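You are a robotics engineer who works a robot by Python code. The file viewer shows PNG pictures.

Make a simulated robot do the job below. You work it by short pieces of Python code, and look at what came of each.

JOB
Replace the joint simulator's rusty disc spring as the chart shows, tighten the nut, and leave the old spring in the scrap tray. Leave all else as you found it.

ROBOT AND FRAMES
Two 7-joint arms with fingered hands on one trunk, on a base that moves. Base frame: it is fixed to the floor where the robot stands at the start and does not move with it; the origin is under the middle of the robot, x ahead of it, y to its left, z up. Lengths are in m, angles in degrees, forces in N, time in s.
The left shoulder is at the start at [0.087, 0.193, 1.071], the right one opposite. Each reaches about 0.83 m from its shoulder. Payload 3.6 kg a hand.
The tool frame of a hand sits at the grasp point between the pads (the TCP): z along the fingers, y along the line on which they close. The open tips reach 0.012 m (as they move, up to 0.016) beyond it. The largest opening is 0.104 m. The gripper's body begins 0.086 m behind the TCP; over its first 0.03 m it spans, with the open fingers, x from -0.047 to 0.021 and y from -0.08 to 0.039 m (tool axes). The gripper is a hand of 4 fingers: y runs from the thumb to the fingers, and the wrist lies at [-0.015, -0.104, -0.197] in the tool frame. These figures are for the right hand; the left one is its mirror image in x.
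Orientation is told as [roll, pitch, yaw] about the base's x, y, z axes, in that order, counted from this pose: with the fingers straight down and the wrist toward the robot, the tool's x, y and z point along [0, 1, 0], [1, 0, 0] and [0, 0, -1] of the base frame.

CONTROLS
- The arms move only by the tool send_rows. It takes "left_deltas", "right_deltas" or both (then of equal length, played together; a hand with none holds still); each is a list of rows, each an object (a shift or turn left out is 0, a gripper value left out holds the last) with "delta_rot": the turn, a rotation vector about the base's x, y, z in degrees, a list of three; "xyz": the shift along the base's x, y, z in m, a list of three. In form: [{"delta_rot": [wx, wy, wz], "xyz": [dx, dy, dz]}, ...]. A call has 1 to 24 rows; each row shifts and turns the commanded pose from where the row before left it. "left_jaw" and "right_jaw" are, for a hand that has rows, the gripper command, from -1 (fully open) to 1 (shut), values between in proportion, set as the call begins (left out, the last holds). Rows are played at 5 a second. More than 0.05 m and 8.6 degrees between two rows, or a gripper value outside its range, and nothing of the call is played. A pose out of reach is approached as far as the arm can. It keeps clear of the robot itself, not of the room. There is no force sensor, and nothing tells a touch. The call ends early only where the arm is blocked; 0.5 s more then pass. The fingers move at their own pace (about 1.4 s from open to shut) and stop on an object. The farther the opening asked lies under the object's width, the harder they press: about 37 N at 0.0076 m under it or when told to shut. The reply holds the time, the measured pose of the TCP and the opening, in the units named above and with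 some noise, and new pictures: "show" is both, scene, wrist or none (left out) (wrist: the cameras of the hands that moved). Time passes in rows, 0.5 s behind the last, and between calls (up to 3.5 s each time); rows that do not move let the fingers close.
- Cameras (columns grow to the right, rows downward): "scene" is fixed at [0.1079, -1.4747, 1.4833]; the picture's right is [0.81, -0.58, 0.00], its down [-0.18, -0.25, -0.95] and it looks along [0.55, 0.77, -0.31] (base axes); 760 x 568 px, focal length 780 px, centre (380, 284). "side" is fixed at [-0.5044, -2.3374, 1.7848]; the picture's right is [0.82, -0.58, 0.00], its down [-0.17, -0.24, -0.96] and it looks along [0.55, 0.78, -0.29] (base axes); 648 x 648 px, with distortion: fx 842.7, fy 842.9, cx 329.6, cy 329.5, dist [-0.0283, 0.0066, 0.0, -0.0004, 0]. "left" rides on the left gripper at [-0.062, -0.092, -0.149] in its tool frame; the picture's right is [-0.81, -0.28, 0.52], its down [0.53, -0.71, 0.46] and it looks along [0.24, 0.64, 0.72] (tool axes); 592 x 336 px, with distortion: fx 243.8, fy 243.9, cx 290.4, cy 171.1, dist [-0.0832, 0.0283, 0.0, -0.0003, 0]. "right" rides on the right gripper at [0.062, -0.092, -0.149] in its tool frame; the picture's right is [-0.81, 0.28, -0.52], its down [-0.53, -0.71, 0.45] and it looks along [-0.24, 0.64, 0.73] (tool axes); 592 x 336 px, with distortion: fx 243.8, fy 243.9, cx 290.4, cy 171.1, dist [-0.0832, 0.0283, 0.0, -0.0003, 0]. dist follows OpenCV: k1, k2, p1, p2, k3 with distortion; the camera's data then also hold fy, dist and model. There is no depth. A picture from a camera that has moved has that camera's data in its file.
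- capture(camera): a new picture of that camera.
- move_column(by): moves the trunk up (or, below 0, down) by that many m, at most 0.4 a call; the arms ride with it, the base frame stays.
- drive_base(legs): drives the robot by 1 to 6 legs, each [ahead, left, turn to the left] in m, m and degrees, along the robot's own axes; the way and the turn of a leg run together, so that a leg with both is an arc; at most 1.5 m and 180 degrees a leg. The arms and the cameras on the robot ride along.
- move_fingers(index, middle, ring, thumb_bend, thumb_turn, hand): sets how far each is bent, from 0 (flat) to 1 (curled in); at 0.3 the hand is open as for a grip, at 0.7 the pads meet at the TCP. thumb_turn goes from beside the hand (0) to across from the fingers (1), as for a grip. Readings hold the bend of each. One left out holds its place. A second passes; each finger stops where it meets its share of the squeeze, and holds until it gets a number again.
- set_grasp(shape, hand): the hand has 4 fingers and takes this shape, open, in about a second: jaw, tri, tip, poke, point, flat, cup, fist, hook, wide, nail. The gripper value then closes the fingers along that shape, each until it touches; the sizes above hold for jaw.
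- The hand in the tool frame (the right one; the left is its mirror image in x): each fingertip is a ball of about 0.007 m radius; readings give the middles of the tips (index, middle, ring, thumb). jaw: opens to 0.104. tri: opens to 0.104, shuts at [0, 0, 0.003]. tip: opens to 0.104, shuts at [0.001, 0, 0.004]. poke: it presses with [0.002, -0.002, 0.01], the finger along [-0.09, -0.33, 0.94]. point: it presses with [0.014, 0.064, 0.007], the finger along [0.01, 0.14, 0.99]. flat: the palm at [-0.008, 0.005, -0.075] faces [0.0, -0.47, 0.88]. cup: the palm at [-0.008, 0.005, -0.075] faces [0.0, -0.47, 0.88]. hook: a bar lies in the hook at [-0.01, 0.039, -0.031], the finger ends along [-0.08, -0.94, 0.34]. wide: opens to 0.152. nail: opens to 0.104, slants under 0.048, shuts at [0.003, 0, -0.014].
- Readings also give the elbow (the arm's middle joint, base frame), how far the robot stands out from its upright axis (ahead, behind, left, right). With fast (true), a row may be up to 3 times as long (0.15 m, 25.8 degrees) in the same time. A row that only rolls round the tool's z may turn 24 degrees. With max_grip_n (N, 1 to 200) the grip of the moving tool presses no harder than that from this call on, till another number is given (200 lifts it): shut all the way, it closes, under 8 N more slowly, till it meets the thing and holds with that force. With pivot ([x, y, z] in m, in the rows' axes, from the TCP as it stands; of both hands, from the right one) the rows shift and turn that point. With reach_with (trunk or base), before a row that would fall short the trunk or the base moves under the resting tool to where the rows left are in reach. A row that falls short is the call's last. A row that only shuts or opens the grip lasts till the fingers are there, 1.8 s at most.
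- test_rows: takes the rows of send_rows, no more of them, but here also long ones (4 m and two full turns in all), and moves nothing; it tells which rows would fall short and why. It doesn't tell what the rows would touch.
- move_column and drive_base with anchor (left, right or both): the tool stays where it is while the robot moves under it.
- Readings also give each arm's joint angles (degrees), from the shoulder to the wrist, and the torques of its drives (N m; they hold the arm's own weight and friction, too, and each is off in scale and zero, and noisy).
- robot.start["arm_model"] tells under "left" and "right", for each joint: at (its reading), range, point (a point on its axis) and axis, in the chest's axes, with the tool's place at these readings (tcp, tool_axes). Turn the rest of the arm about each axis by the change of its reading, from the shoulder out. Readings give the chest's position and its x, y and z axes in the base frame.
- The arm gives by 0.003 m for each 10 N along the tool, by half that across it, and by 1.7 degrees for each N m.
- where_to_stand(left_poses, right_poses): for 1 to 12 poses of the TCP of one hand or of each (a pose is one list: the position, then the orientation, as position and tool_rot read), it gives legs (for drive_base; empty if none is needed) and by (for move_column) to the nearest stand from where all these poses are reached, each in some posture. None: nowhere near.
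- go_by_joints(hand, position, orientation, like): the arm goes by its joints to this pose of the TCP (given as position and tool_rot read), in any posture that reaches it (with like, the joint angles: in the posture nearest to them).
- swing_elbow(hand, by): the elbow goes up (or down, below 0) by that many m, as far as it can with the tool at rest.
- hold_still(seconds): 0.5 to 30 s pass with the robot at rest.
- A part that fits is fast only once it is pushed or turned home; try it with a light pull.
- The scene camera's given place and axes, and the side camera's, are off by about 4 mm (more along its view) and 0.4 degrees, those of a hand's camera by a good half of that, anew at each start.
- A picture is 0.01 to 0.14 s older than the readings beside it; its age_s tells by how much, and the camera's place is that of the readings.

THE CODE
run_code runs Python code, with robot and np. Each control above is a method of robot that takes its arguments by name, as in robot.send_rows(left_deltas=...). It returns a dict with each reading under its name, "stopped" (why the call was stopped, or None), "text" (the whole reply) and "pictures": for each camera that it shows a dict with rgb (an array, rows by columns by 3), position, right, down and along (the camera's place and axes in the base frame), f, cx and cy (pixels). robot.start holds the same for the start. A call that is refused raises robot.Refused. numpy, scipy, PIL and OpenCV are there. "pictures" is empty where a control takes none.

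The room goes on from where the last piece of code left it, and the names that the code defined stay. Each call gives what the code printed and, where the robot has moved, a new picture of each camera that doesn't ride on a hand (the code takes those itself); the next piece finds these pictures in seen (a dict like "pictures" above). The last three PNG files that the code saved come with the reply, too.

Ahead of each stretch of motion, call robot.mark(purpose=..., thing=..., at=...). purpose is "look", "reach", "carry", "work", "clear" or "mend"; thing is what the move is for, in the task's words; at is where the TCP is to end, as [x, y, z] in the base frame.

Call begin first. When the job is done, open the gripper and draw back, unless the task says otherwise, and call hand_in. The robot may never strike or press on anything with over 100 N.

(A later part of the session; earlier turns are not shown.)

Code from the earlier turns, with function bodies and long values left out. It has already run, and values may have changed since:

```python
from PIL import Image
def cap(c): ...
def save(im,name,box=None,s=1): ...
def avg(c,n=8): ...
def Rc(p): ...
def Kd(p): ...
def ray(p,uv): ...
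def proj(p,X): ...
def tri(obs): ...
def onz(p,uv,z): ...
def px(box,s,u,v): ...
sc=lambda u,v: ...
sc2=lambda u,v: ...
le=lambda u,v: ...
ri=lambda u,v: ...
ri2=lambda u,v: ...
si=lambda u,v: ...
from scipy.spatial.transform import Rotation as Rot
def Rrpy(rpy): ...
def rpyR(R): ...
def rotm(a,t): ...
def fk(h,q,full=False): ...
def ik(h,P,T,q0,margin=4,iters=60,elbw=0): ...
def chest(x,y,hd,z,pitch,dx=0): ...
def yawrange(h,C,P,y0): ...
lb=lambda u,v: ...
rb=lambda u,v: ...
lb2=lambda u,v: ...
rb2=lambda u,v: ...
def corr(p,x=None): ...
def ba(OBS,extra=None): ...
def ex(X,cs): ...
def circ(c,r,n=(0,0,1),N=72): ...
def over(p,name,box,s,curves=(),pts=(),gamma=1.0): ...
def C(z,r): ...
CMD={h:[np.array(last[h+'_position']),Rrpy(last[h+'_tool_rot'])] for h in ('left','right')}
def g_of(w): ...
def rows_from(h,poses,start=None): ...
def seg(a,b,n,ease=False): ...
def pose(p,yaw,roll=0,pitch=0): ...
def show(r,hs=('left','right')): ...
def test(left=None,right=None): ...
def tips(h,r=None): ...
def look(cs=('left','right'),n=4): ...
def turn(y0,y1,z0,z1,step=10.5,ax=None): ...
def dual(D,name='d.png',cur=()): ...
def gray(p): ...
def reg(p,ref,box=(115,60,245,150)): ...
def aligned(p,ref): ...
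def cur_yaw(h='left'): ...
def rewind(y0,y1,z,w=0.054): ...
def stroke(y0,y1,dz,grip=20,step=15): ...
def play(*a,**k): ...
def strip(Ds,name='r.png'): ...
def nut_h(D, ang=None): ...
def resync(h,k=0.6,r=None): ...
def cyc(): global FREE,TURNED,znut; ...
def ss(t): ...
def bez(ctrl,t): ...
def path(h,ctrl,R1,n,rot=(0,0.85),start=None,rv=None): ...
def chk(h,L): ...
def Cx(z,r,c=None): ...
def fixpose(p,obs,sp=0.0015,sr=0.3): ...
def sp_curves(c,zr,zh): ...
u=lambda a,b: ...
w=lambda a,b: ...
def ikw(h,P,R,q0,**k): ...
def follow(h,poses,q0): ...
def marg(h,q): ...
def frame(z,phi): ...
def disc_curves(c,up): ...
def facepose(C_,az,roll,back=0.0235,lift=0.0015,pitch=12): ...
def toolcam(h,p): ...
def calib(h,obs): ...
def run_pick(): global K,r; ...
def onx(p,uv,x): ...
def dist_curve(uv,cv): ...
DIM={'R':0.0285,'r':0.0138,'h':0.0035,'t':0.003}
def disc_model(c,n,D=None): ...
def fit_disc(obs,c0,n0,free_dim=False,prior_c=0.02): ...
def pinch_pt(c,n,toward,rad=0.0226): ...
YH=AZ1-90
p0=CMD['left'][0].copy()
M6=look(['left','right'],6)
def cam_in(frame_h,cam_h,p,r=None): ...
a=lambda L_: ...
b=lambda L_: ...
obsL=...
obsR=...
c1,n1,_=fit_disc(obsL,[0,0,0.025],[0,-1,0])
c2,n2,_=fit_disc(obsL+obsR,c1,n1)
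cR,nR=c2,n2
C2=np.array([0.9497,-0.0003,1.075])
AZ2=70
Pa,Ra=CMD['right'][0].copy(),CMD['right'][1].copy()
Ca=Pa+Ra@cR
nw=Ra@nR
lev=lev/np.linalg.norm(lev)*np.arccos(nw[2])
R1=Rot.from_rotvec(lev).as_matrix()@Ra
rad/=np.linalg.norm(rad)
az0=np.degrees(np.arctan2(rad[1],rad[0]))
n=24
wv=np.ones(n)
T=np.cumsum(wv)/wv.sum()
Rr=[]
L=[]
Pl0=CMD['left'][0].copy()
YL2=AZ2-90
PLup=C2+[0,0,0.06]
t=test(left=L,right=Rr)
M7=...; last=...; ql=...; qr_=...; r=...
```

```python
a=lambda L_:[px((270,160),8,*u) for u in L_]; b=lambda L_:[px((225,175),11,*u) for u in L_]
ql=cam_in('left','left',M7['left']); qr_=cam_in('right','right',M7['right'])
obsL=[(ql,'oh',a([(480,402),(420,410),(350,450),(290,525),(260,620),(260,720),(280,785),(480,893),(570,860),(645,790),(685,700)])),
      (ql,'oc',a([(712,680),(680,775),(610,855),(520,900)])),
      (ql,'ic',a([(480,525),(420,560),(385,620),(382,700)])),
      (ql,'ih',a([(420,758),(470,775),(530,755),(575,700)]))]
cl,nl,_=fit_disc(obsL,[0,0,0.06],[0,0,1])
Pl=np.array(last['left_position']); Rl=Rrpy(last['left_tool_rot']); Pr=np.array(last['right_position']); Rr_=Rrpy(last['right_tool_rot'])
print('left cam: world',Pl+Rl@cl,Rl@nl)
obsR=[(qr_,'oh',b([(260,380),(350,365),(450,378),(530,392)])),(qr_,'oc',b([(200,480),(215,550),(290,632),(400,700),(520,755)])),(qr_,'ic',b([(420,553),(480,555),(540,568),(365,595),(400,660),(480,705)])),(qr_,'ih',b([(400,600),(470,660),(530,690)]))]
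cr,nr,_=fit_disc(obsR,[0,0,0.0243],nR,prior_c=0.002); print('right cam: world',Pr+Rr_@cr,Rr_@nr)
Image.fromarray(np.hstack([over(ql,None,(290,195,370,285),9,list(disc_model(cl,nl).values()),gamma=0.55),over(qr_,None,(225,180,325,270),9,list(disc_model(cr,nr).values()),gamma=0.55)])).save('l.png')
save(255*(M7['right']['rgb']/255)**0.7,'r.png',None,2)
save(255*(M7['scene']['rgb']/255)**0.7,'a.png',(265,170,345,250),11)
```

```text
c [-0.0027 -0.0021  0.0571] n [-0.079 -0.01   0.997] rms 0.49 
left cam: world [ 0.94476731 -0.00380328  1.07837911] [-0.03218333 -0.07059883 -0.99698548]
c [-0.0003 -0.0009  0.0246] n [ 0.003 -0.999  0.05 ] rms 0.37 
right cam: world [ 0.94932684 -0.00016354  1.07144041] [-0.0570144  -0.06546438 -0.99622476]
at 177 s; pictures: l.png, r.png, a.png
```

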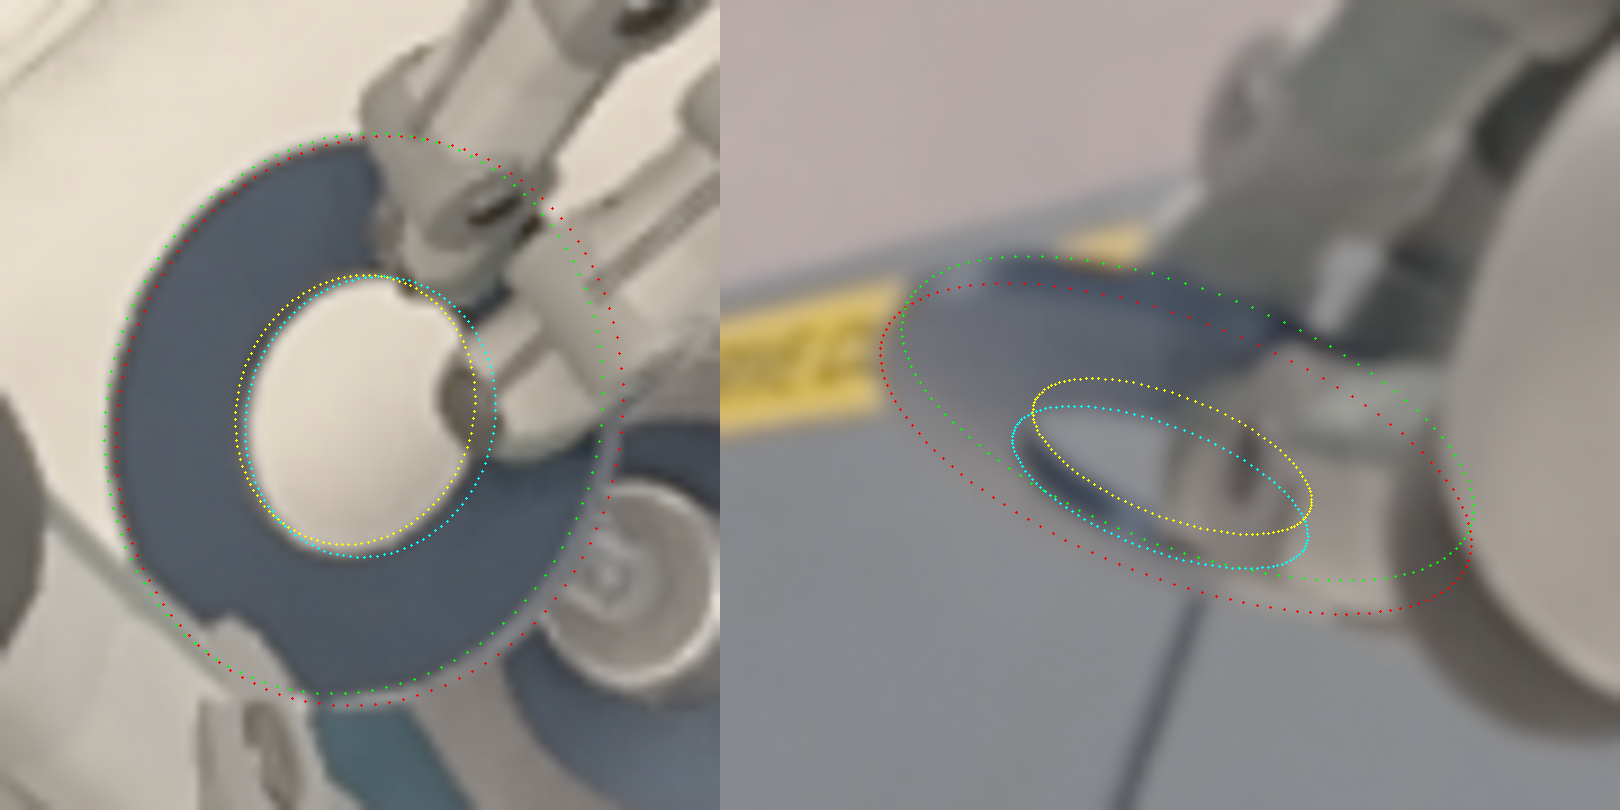

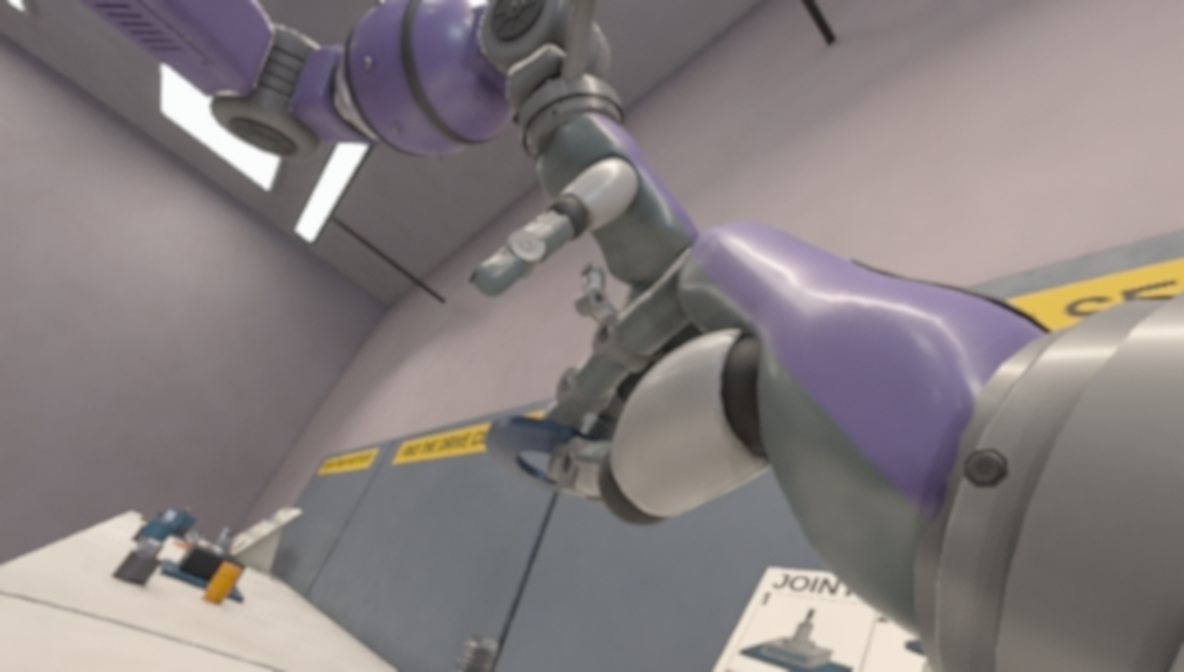

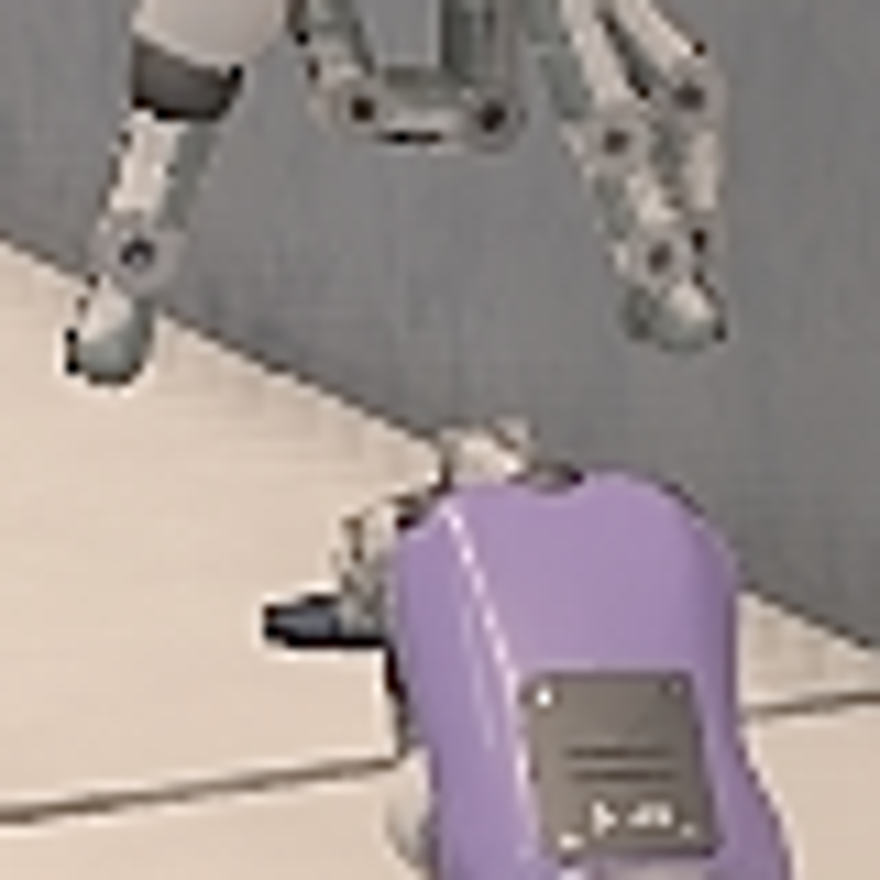

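```python
nw=np.array([-0.045,-0.068,-0.9967]); lev=np.cross(nw,[0,0,-1]); lev=lev/np.linalg.norm(lev)*np.arccos(-nw[2]/np.linalg.norm(nw))
Ra=CMD['right'][1]; Rn=Rot.from_rotvec(lev).as_matrix()@Ra; Cc_=CMD['right'][0]+Ra@cr
Rr=seg(CMD['right'],[Cc_-Rn@cr,Rn],5,ease=True)
CMD['left'][0]=CMD['left'][0]+np.array([-0.002,-0.0015,0.0005])
DW=np.array([0.9490,-0.0005,1.0722])
robot.mark(purpose='reach',thing='new disc spring',at=(DW+[0,0,0.003]).tolist())
L=seg(CMD['left'],pose(DW+[0,0,0.003+0.010],YL2),7,ease=True)
t=test(left=L+[pose(DW+[0,0,0.003],YL2)],right=Rr+[Rr[-1]]*3)
if 'every row' in t:
    r=play(left=L,right=Rr,lj=g_of(0.074)); M8=look(['left','right','scene'],8)
    ql=cam_in('left','left',M8['left']); qr_=cam_in('left','right',M8['right'])
    Pl=np.array(last['left_position']); Rl=Rrpy(last['left_tool_rot']); Pr=np.array(last['right_position']); Rr_=Rrpy(last['right_tool_rot'])
    c0=Rl.T@(Pr+Rr_@cr-Pl); n0=Rl.T@Rr_@nr; print(c0,n0)
    rt=[(t_-Pl)@Rl for t_ in tips('right')]
    over(ql,'l.png',(260,150,380,280),10,[disc_model(c0,n0)[k] for k in ('oh','ih')],[rt[0],rt[1]]+last['left_fingertips'],gamma=0.55)
    over(qr_,'r.png',(205,155,325,275),10,[disc_model(c0,n0)[k] for k in ('oc','ic')],last['left_fingertips'],gamma=0.55)
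    over(M8['scene'],'a.png',(270,190,340,250),14,[disc_model(Pl+Rl@c0,Rl@n0)[k] for k in ('oh',)],tips('left'),gamma=0.7)
```

```text
every row is in reach
left fingertips at the last pose, as now bent (base frame): [[1.001, -0.027, 1.073], [1.005, -0.01, 1.072], [0.952, 0.026, 1.132], [0.895, 0.019, 1.074]]
right fingertips at the last pose, as now bent (base frame): [[0.933, -0.018, 1.08], [0.95, -0.024, 1.08], [0.941, -0.094, 1.073], [0.939, -0.023, 1.066]]
t 178.7 stopped None
left [0.9491, -0.001, 1.0866] [0.1, -0.2, -19.7] w 0.0757 | err mm [ 0.1 -0.5  1.4] deg [ 0.  -0.2  0.3]
   tips [[-0.0081, 0.0436, 0.004], [0.0091, 0.0437, 0.0041], [0.0244, -0.0075, -0.0565], [0.0005, -0.0452, 0.0031]] bend [0.41, 0.42, 0.95, 0.41, 0.99]
   q [146.7, 48.8, -114.1, 119.9, 75.1, -61.3, 64.4] tau [10.65, -1.56, 6.74, -0.84, -0.6, 0.42, -0.03] elb [0.7466, 0.3145, 1.3183]
right [0.9394, -0.0237, 1.0757] [10.8, -87.0, 59.7] w 0.0007 | err mm [-1.8 -0.3  0.9] deg [-0.1 -0.1  0.2]
   tips [[0.0085, 0.0047, 0.0046], [-0.008, 0.0045, 0.0035], [-0.0243, -0.0041, -0.0658], [0.0016, -0.0094, 0.0013]] bend [0.7, 0.71, 1.0, 0.68, 1.0]
   q [70.6, 27.8, -68.1, 86.9, 22.2, 44.5, 37.8] tau [14.81, 0.85, 5.3, 4.3, 0.58, 0.95, -0.05] elb [0.6699, -0.4062, 1.016]
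[-0.0001036  -0.00128301  0.01310147] [-0.00291418 -0.01581062  0.99987076]
at 179 s; pictures: scene, side, l.png, r.png, a.png
```

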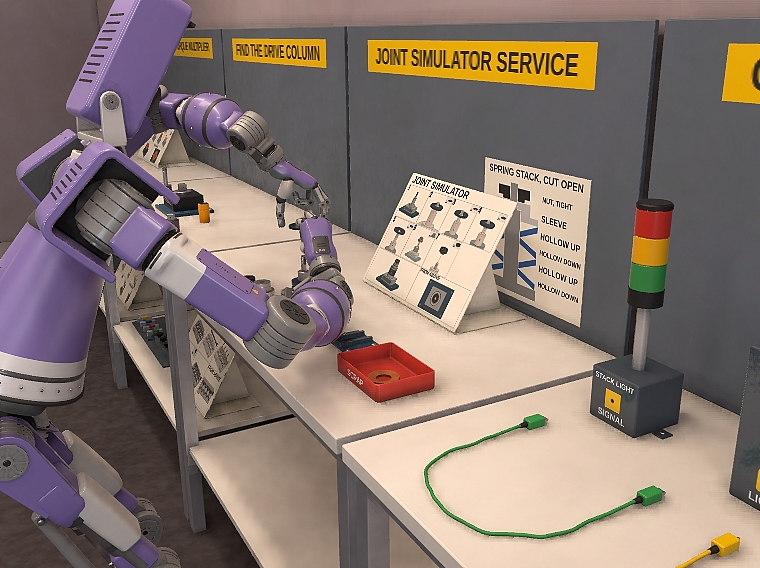

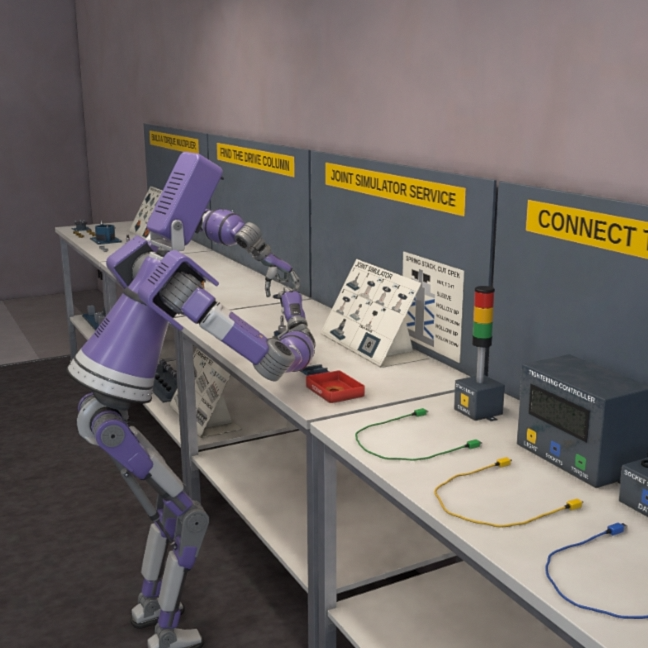

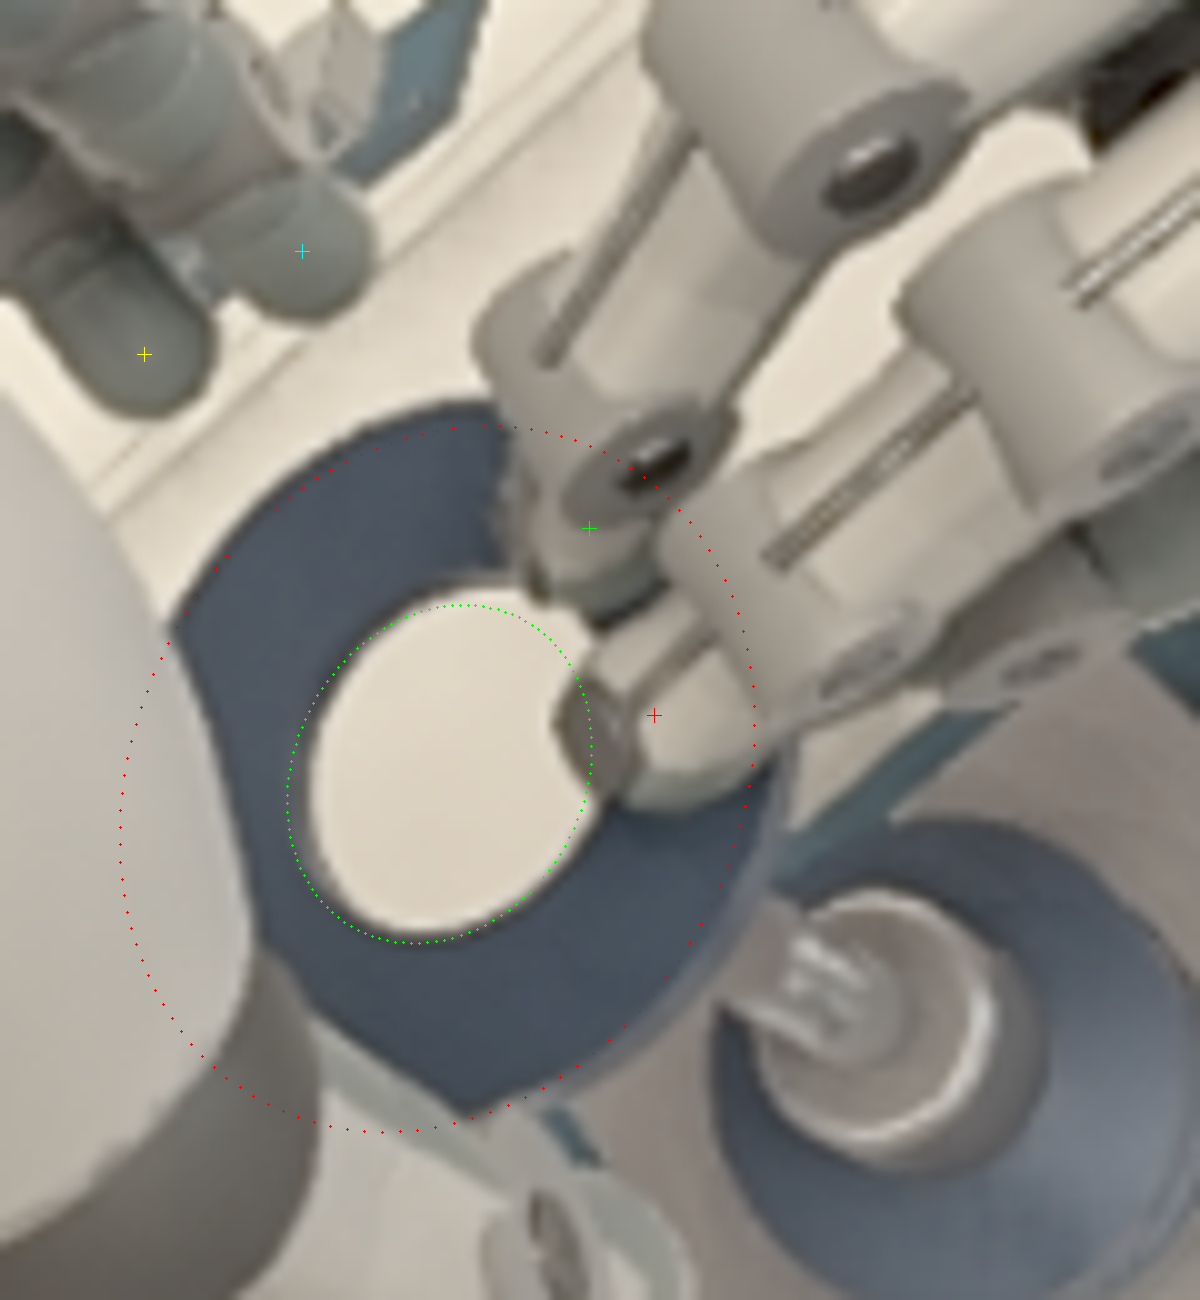

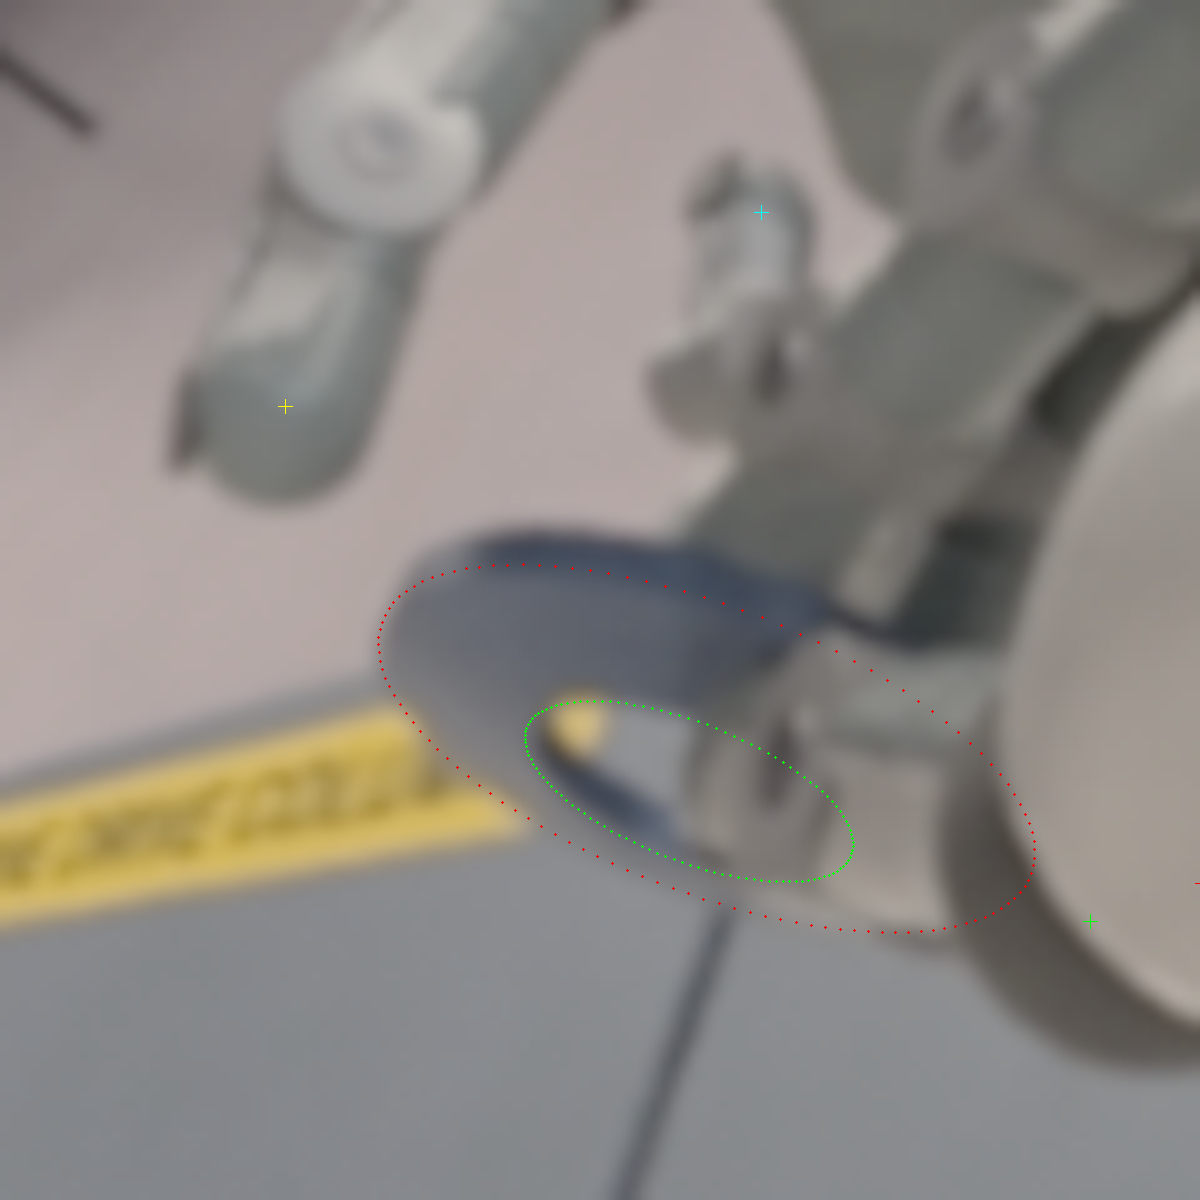

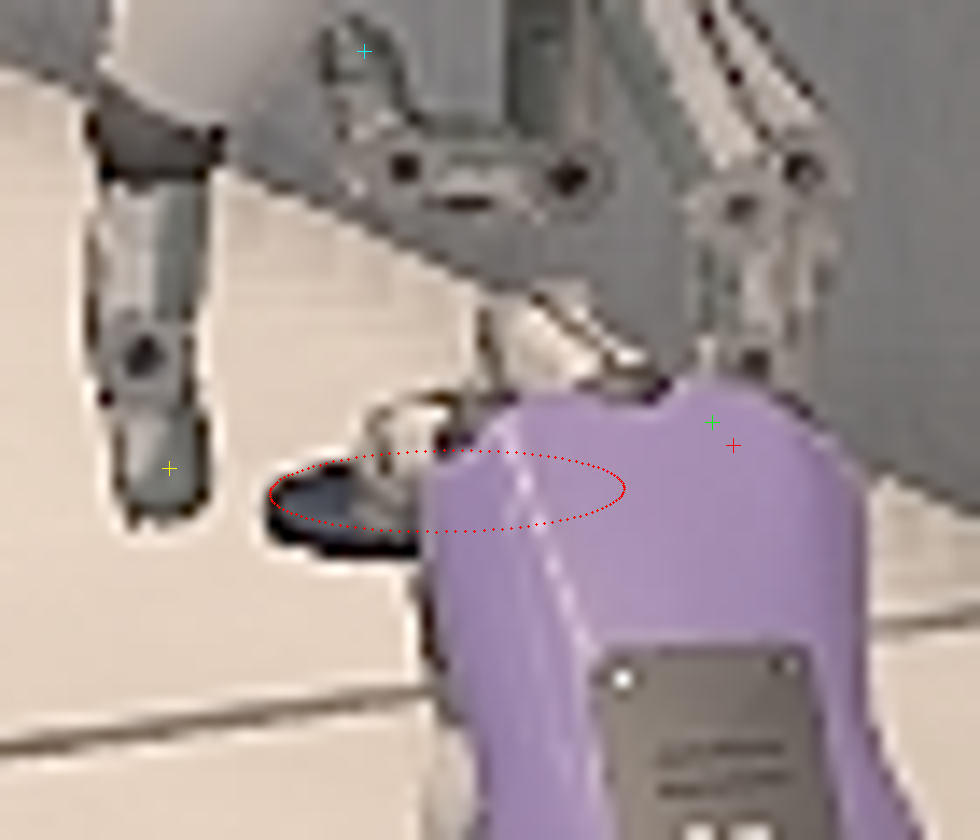

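```python
print(CMD)
print({k:v for k,v in last.items() if k not in('text','pictures')})
Pl=robot.capture(camera='left'); Pr=robot.capture(camera='right'); Ps=robot.capture(camera='scene')
print(Pl.keys())
from PIL import Image
for n,P in (('l',Pl),('r',Pr),('s',Ps)):
    p=list(P['pictures'].values())[0]
    im=Image.fromarray(p['rgb']); im=im.resize((im.width*2,im.height*2),Image.LANCZOS); im.save(f'cur_{n}.png')
```

```text
{'left': [array([ 0.949 , -0.0005,  1.0852]), array([[ 0.34202014,  0.93969262,  0.        ],
       [ 0.93969262, -0.34202014,  0.        ],
       [ 0.        ,  0.        , -1.        ]])], 'right': [array([ 0.94123687, -0.02337742,  1.0747788 ]), array([[-0.94116895,  0.02872889,  0.33671302],
       [ 0.33769769,  0.04251062,  0.94029417],
       [ 0.01269973,  0.99868288, -0.04971135]])]}
{'stopped': None, 'clock': 178.7, 'left_position': [0.9491, -0.001, 1.0866], 'left_tool_rot': [0.1, -0.2, -19.7], 'left_width': 0.0757, 'left_shape': 'tri', 'left_bend': [0.41, 0.42, 0.95, 0.41, 0.99], 'left_fingertips': [[-0.0081, 0.0436, 0.004], [0.0091, 0.0437, 0.0041], [0.0244, -0.0075, -0.0565], [0.0005, -0.0452, 0.0031]], 'left_joint angles': [146.7, 48.8, -114.1, 119.9, 75.1, -61.3, 64.4], 'left_joint torques': [10.65, -1.56, 6.74, -0.84, -0.6, 0.42, -0.03], 'left_elbow': [0.7466, 0.3145, 1.3183], 'right_position': [0.9394, -0.0237, 1.0757], 'right_tool_rot': [10.8, -87.0, 59.7], 'right_width': 0.0007, 'right_shape': 'tri', 'right_bend': [0.7, 0.71, 1.0, 0.68, 1.0], 'right_fingertips': [[0.0085, 0.0047, 0.0046], [-0.008, 0.0045, 0.0035], [-0.0243, -0.0041, -0.0658], [0.0016, -0.0094, 0.0013]], 'right_joint angles': [70.6, 27.8, -68.1, 86.9, 22.2, 44.5, 37.8], 'right_joint torques': [14.81, 0.85, 5.3, 4.3, 0.58, 0.95, -0.05], 'right_elbow': [0.6699, -0.4062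, 1.016], "left joints allow a turn about the tool's z of": [200.0, -150.0], "right joints allow a turn about the tool's z of": [90.0, -240.0], 'trunk travel left (down, up)': [-0.441, 0.095], 'robot x, y, heading': [0.4338, -0.0581, -7.5], 'stands out': [0.576, 0.26, 0.481, 0.389], 'chest position': [0.4753, -0.0645, 1.2168], 'chest axes': [[0.9021, -0.1213, -0.4141], [0.1333, 0.9911, 0.0001], [0.4104, -0.0553, 0.9102]]}
dict_keys(['stopped', 'text', 'taken', 'pictures'])
at 179 s; pictures: cur_l.png, cur_r.png, cur_s.png
```

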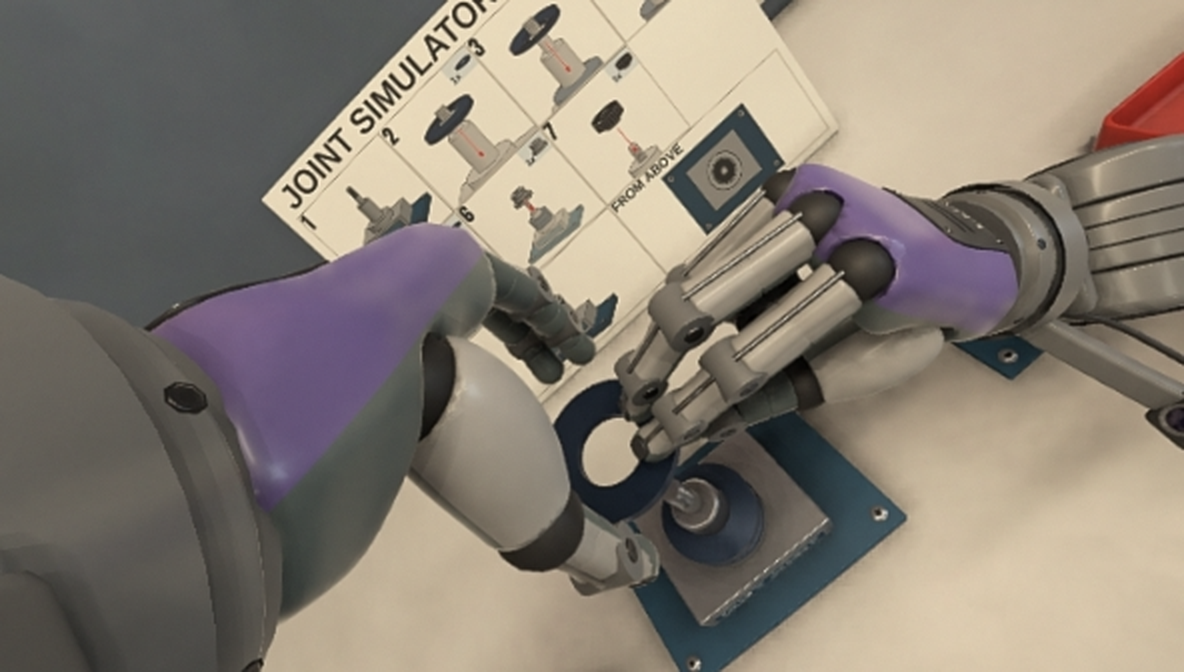

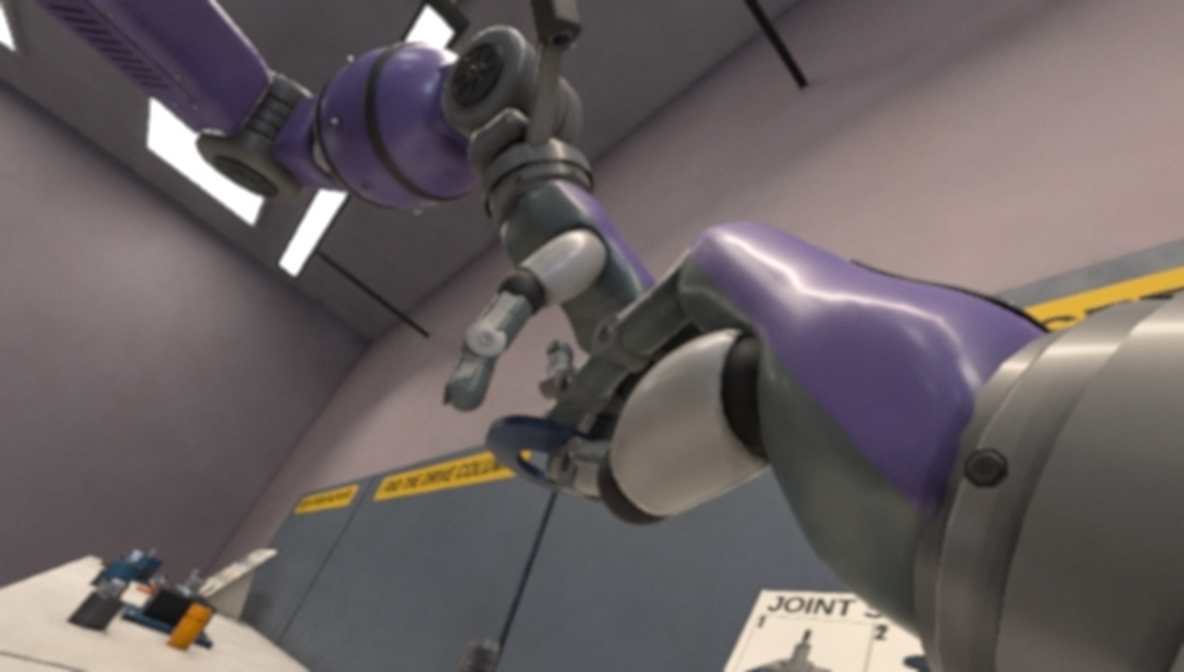

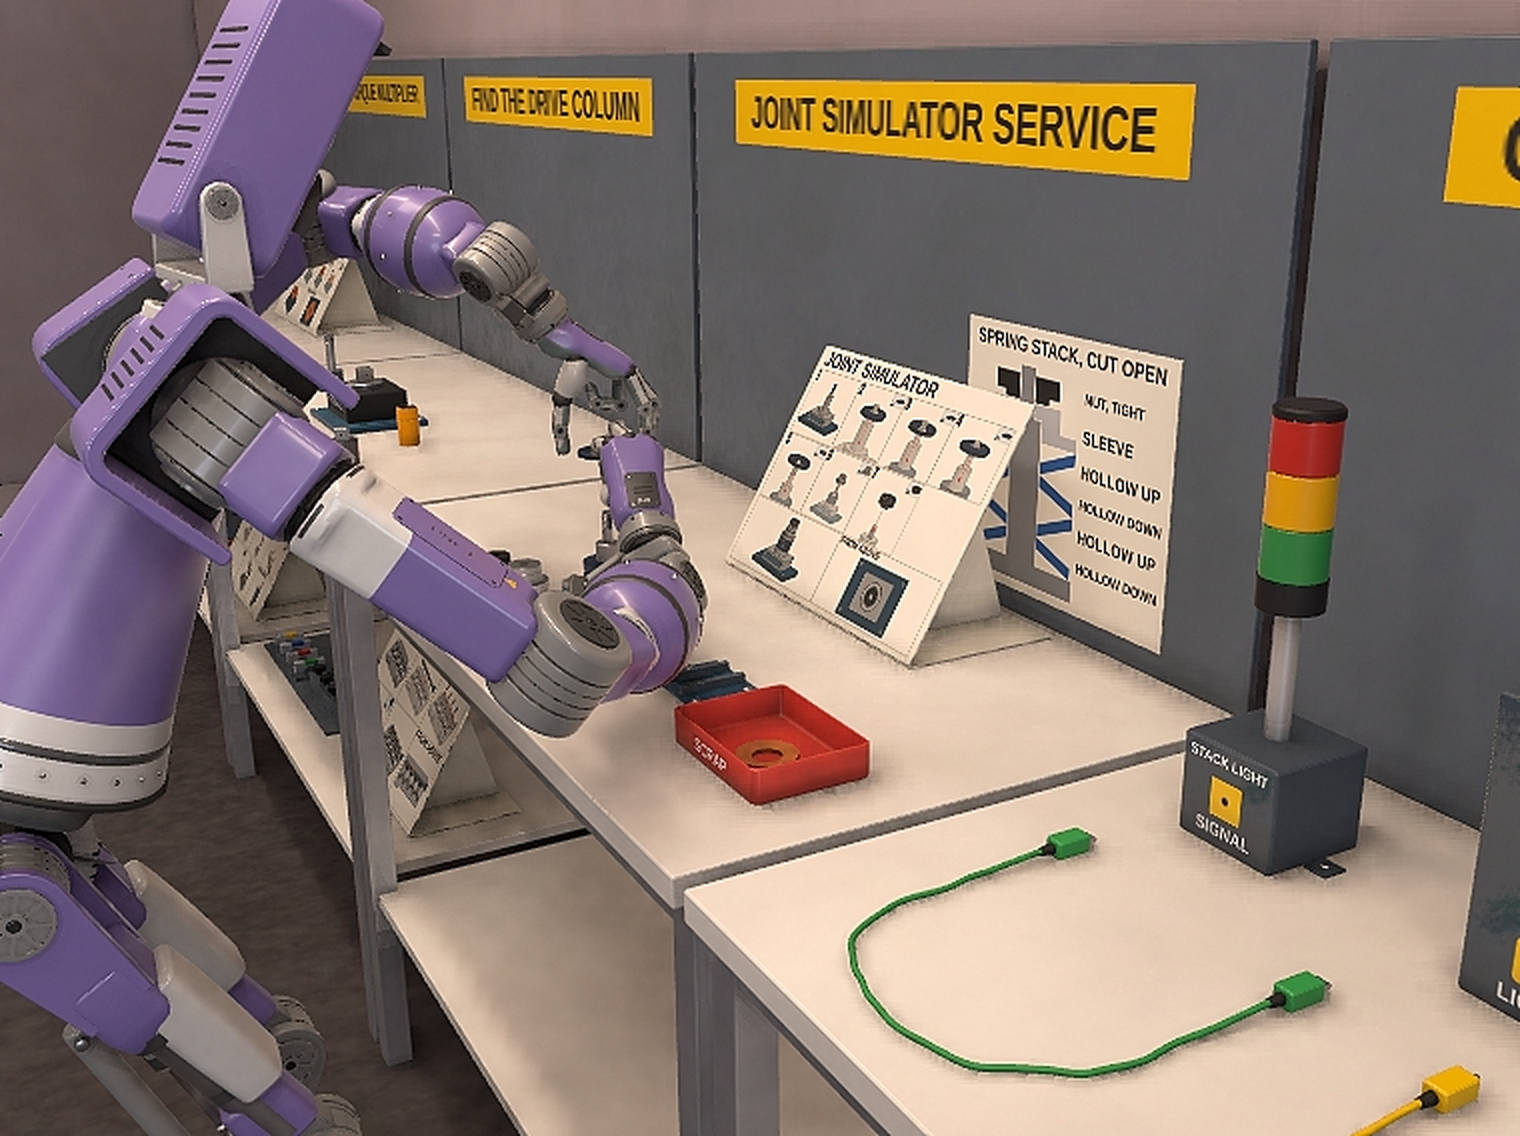

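```python
D=look(('left','right'),6)
print(D.keys(), D['left'].keys())
print(c0, DIM)
pl=toolcam('left',D['left']); pr=cam_in('left','right',D['right'])
m=disc_model(np.array(c0),np.array([0,0,1.]))
print(type(m), (m.keys() if isinstance(m,dict) else len(m)))
cv=list(m.values()) if isinstance(m,dict) else m
ft=np.array(last['left_fingertips'])
over(pl,'a.png',(250,150,390,310),7,curves=cv,pts=ft,gamma=0.7)
over(pr,'b.png',(205,150,335,260),8,curves=cv,pts=ft,gamma=0.7)
```

```text
dict_keys(['left', 'right']) dict_keys(['position', 'right', 'down', 'along', 'f', 'cx', 'cy', 'fy', 'dist', 'model', 'age_s', 'rgb', 'name'])
[-0.0001036  -0.00128301  0.01310147] {'R': 0.0287, 'r': 0.014, 'h': 0.0029403556745845843, 't': 0.003260378812943489}
<class 'dict'> dict_keys(['oc', 'oh', 'ic', 'ih'])
at 179 s; pictures: a.png, b.png
```

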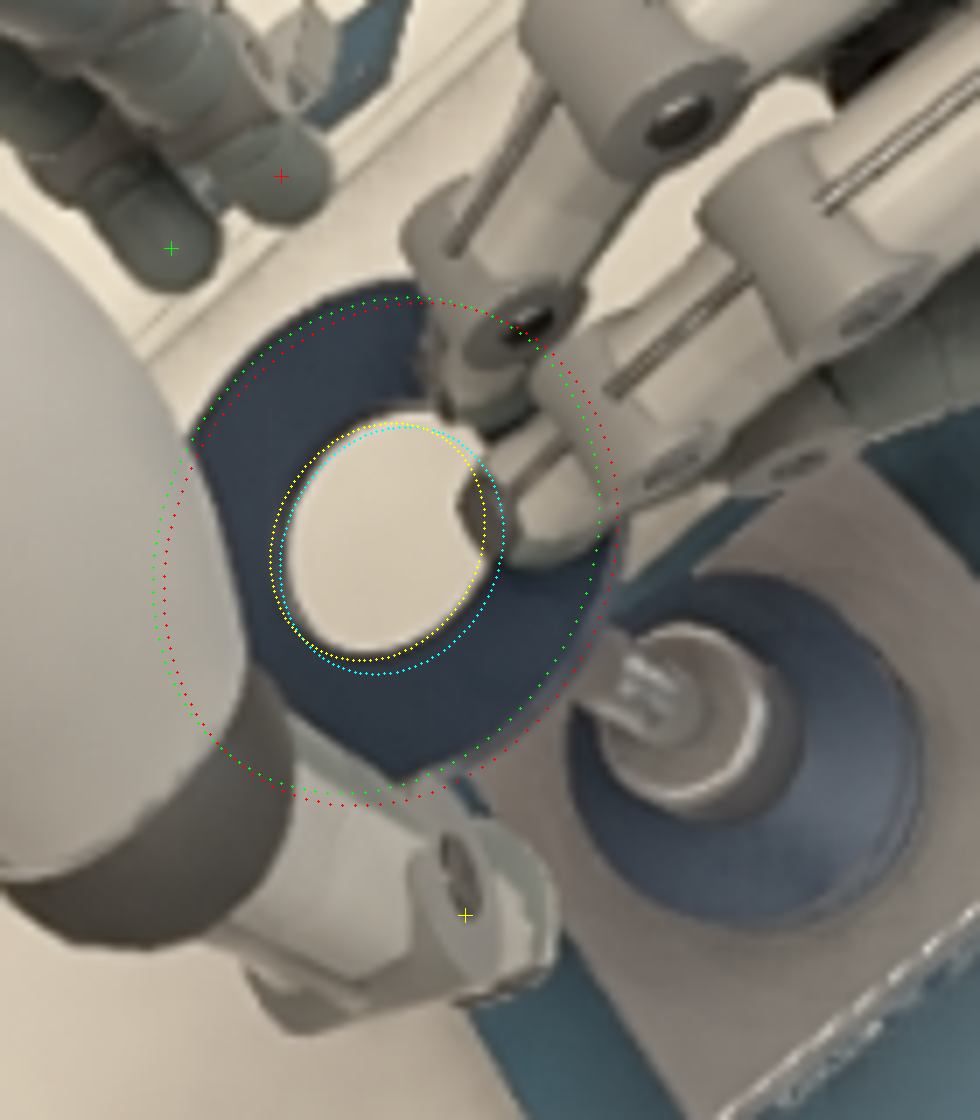

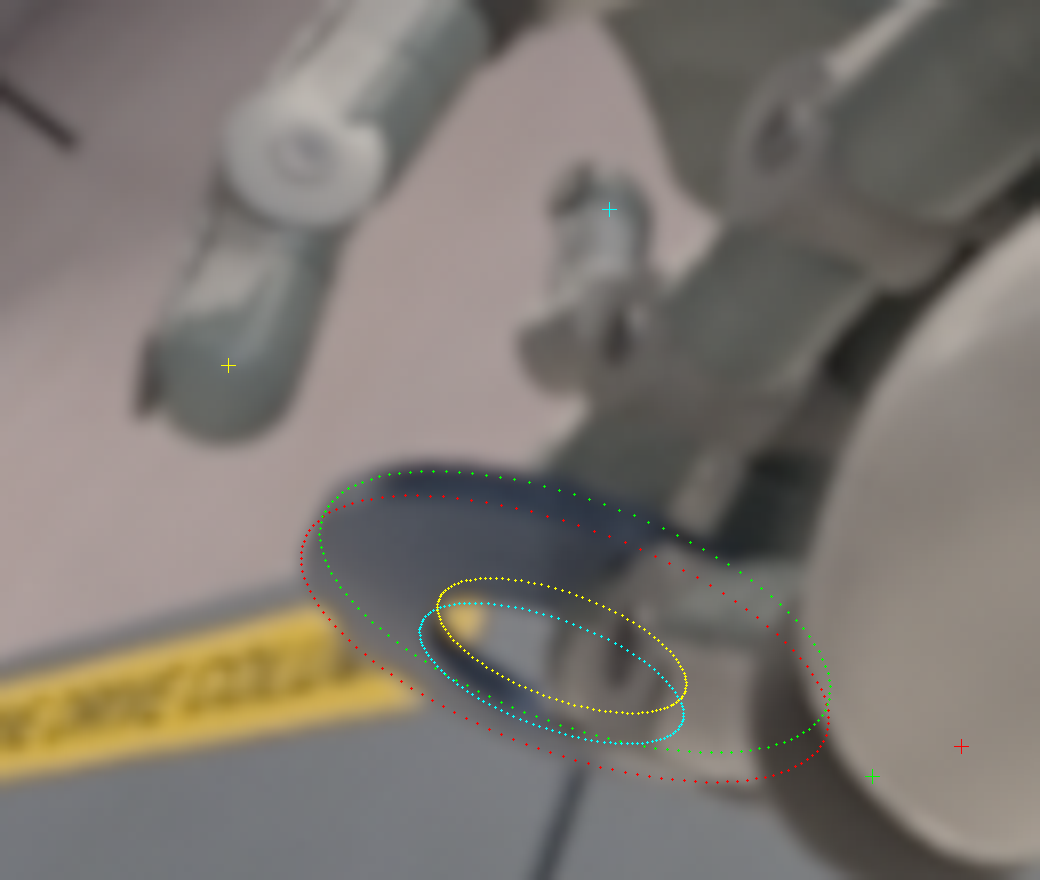

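```python
from scipy.ndimage import map_coordinates, gaussian_filter
from scipy.optimize import least_squares
def edgepts(p,curve,idx,sign,rng=3.0,sm=0.5,cen=None,chan=None):
    # subpixel edges along normals of the projected curve. sign=+1: brighter outward
    g=p['rgb'].astype(float); g=g.mean(2) if chan is None else g@np.array(chan,float)
    g=gaussian_filter(g,sm)
    uv=proj(p,curve); c=uv.mean(0); N=len(uv); out=[]
    for i in idx:
        t=uv[(i+1)%N]-uv[(i-1)%N]; t/=np.linalg.norm(t); n=np.array([t[1],-t[0]])
        if n@(uv[i%N]-c)<0: n=-n
        s=np.arange(-rng,rng+.01,.1); q=uv[i%N]+s[:,None]*n
        v=map_coordinates(g,[q[:,1],q[:,0]],order=3,mode='nearest'); d=np.gradient(v)*sign
        k=np.argmax(d); out.append(np.r_[q[k],d[k]*10])
    return np.array(out)
m=disc_model(np.array([-0.0007,-0.0004,0.0125]),np.array([0,0,1.]))
for k in m:
    uv=proj(pl,m[k]); print(k,len(uv),[ (i,tuple(np.round((uv[i]-[250,150]+.5)*7).astype(int))) for i in range(0,len(uv),len(uv)//12)])
for k in ('oc','oh'):
    uv=proj(pr,m[k]); print(k,len(uv),[ (i,tuple(np.round((uv[i]-[205,150]+.5)*8).astype(int))) for i in range(0,len(uv),len(uv)//12)])
over(pl,'a.png',(250,150,390,310),7,curves=list(m.values()),gamma=0.6)
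over(pr,'b.png',(205,150,335,260),8,curves=list(m.values()),gamma=0.7)
```

```text
oc 120 [(0, (313, 311)), (10, (422, 285)), (20, (525, 321)), (30, (592, 417)), (40, (599, 553)), (50, (534, 686)), (60, (419, 770)), (70, (294, 777)), (80, (199, 713)), (90, (156, 605)), (100, (169, 484)), (110, (229, 377))]
oh 120 [(0, (301, 305)), (10, (408, 279)), (20, (509, 315)), (30, (575, 409)), (40, (580, 543)), (50, (516, 675)), (60, (403, 757)), (70, (280, 764)), (80, (187, 702)), (90, (145, 596)), (100, (158, 476)), (110, (218, 371))]
ic 120 [(0, (350, 420)), (10, (406, 409)), (20, (456, 429)), (30, (487, 478)), (40, (488, 543)), (50, (457, 606)), (60, (403, 645)), (70, (343, 651)), (80, (295, 623)), (90, (271, 570)), (100, (276, 509)), (110, (306, 453))]
ih 120 [(0, (338, 415)), (10, (391, 404)), (20, (439, 424)), (30, (469, 471)), (40, (469, 534)), (50, (439, 594)), (60, (388, 632)), (70, (330, 638)), (80, (285, 611)), (90, (262, 560)), (100, (266, 501)), (110, (296, 448))]
oc 120 [(0, (807, 764)), (10, (841, 715)), (20, (798, 640)), (30, (683, 560)), (40, (530, 506)), (50, (395, 495)), (60, (322, 528)), (70, (322, 589)), (80, (384, 659)), (90, (488, 722)), (100, (611, 765)), (110, (728, 780))]
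oh 120 [(0, (809, 734)), (10, (842, 684)), (20, (801, 610)), (30, (690, 533)), (40, (542, 480)), (50, (412, 471)), (60, (340, 504)), (70, (339, 565)), (80, (399, 633)), (90, (500, 695)), (100, (619, 736)), (110, (732, 750))]
at 179 s; pictures: a.png, b.png
```

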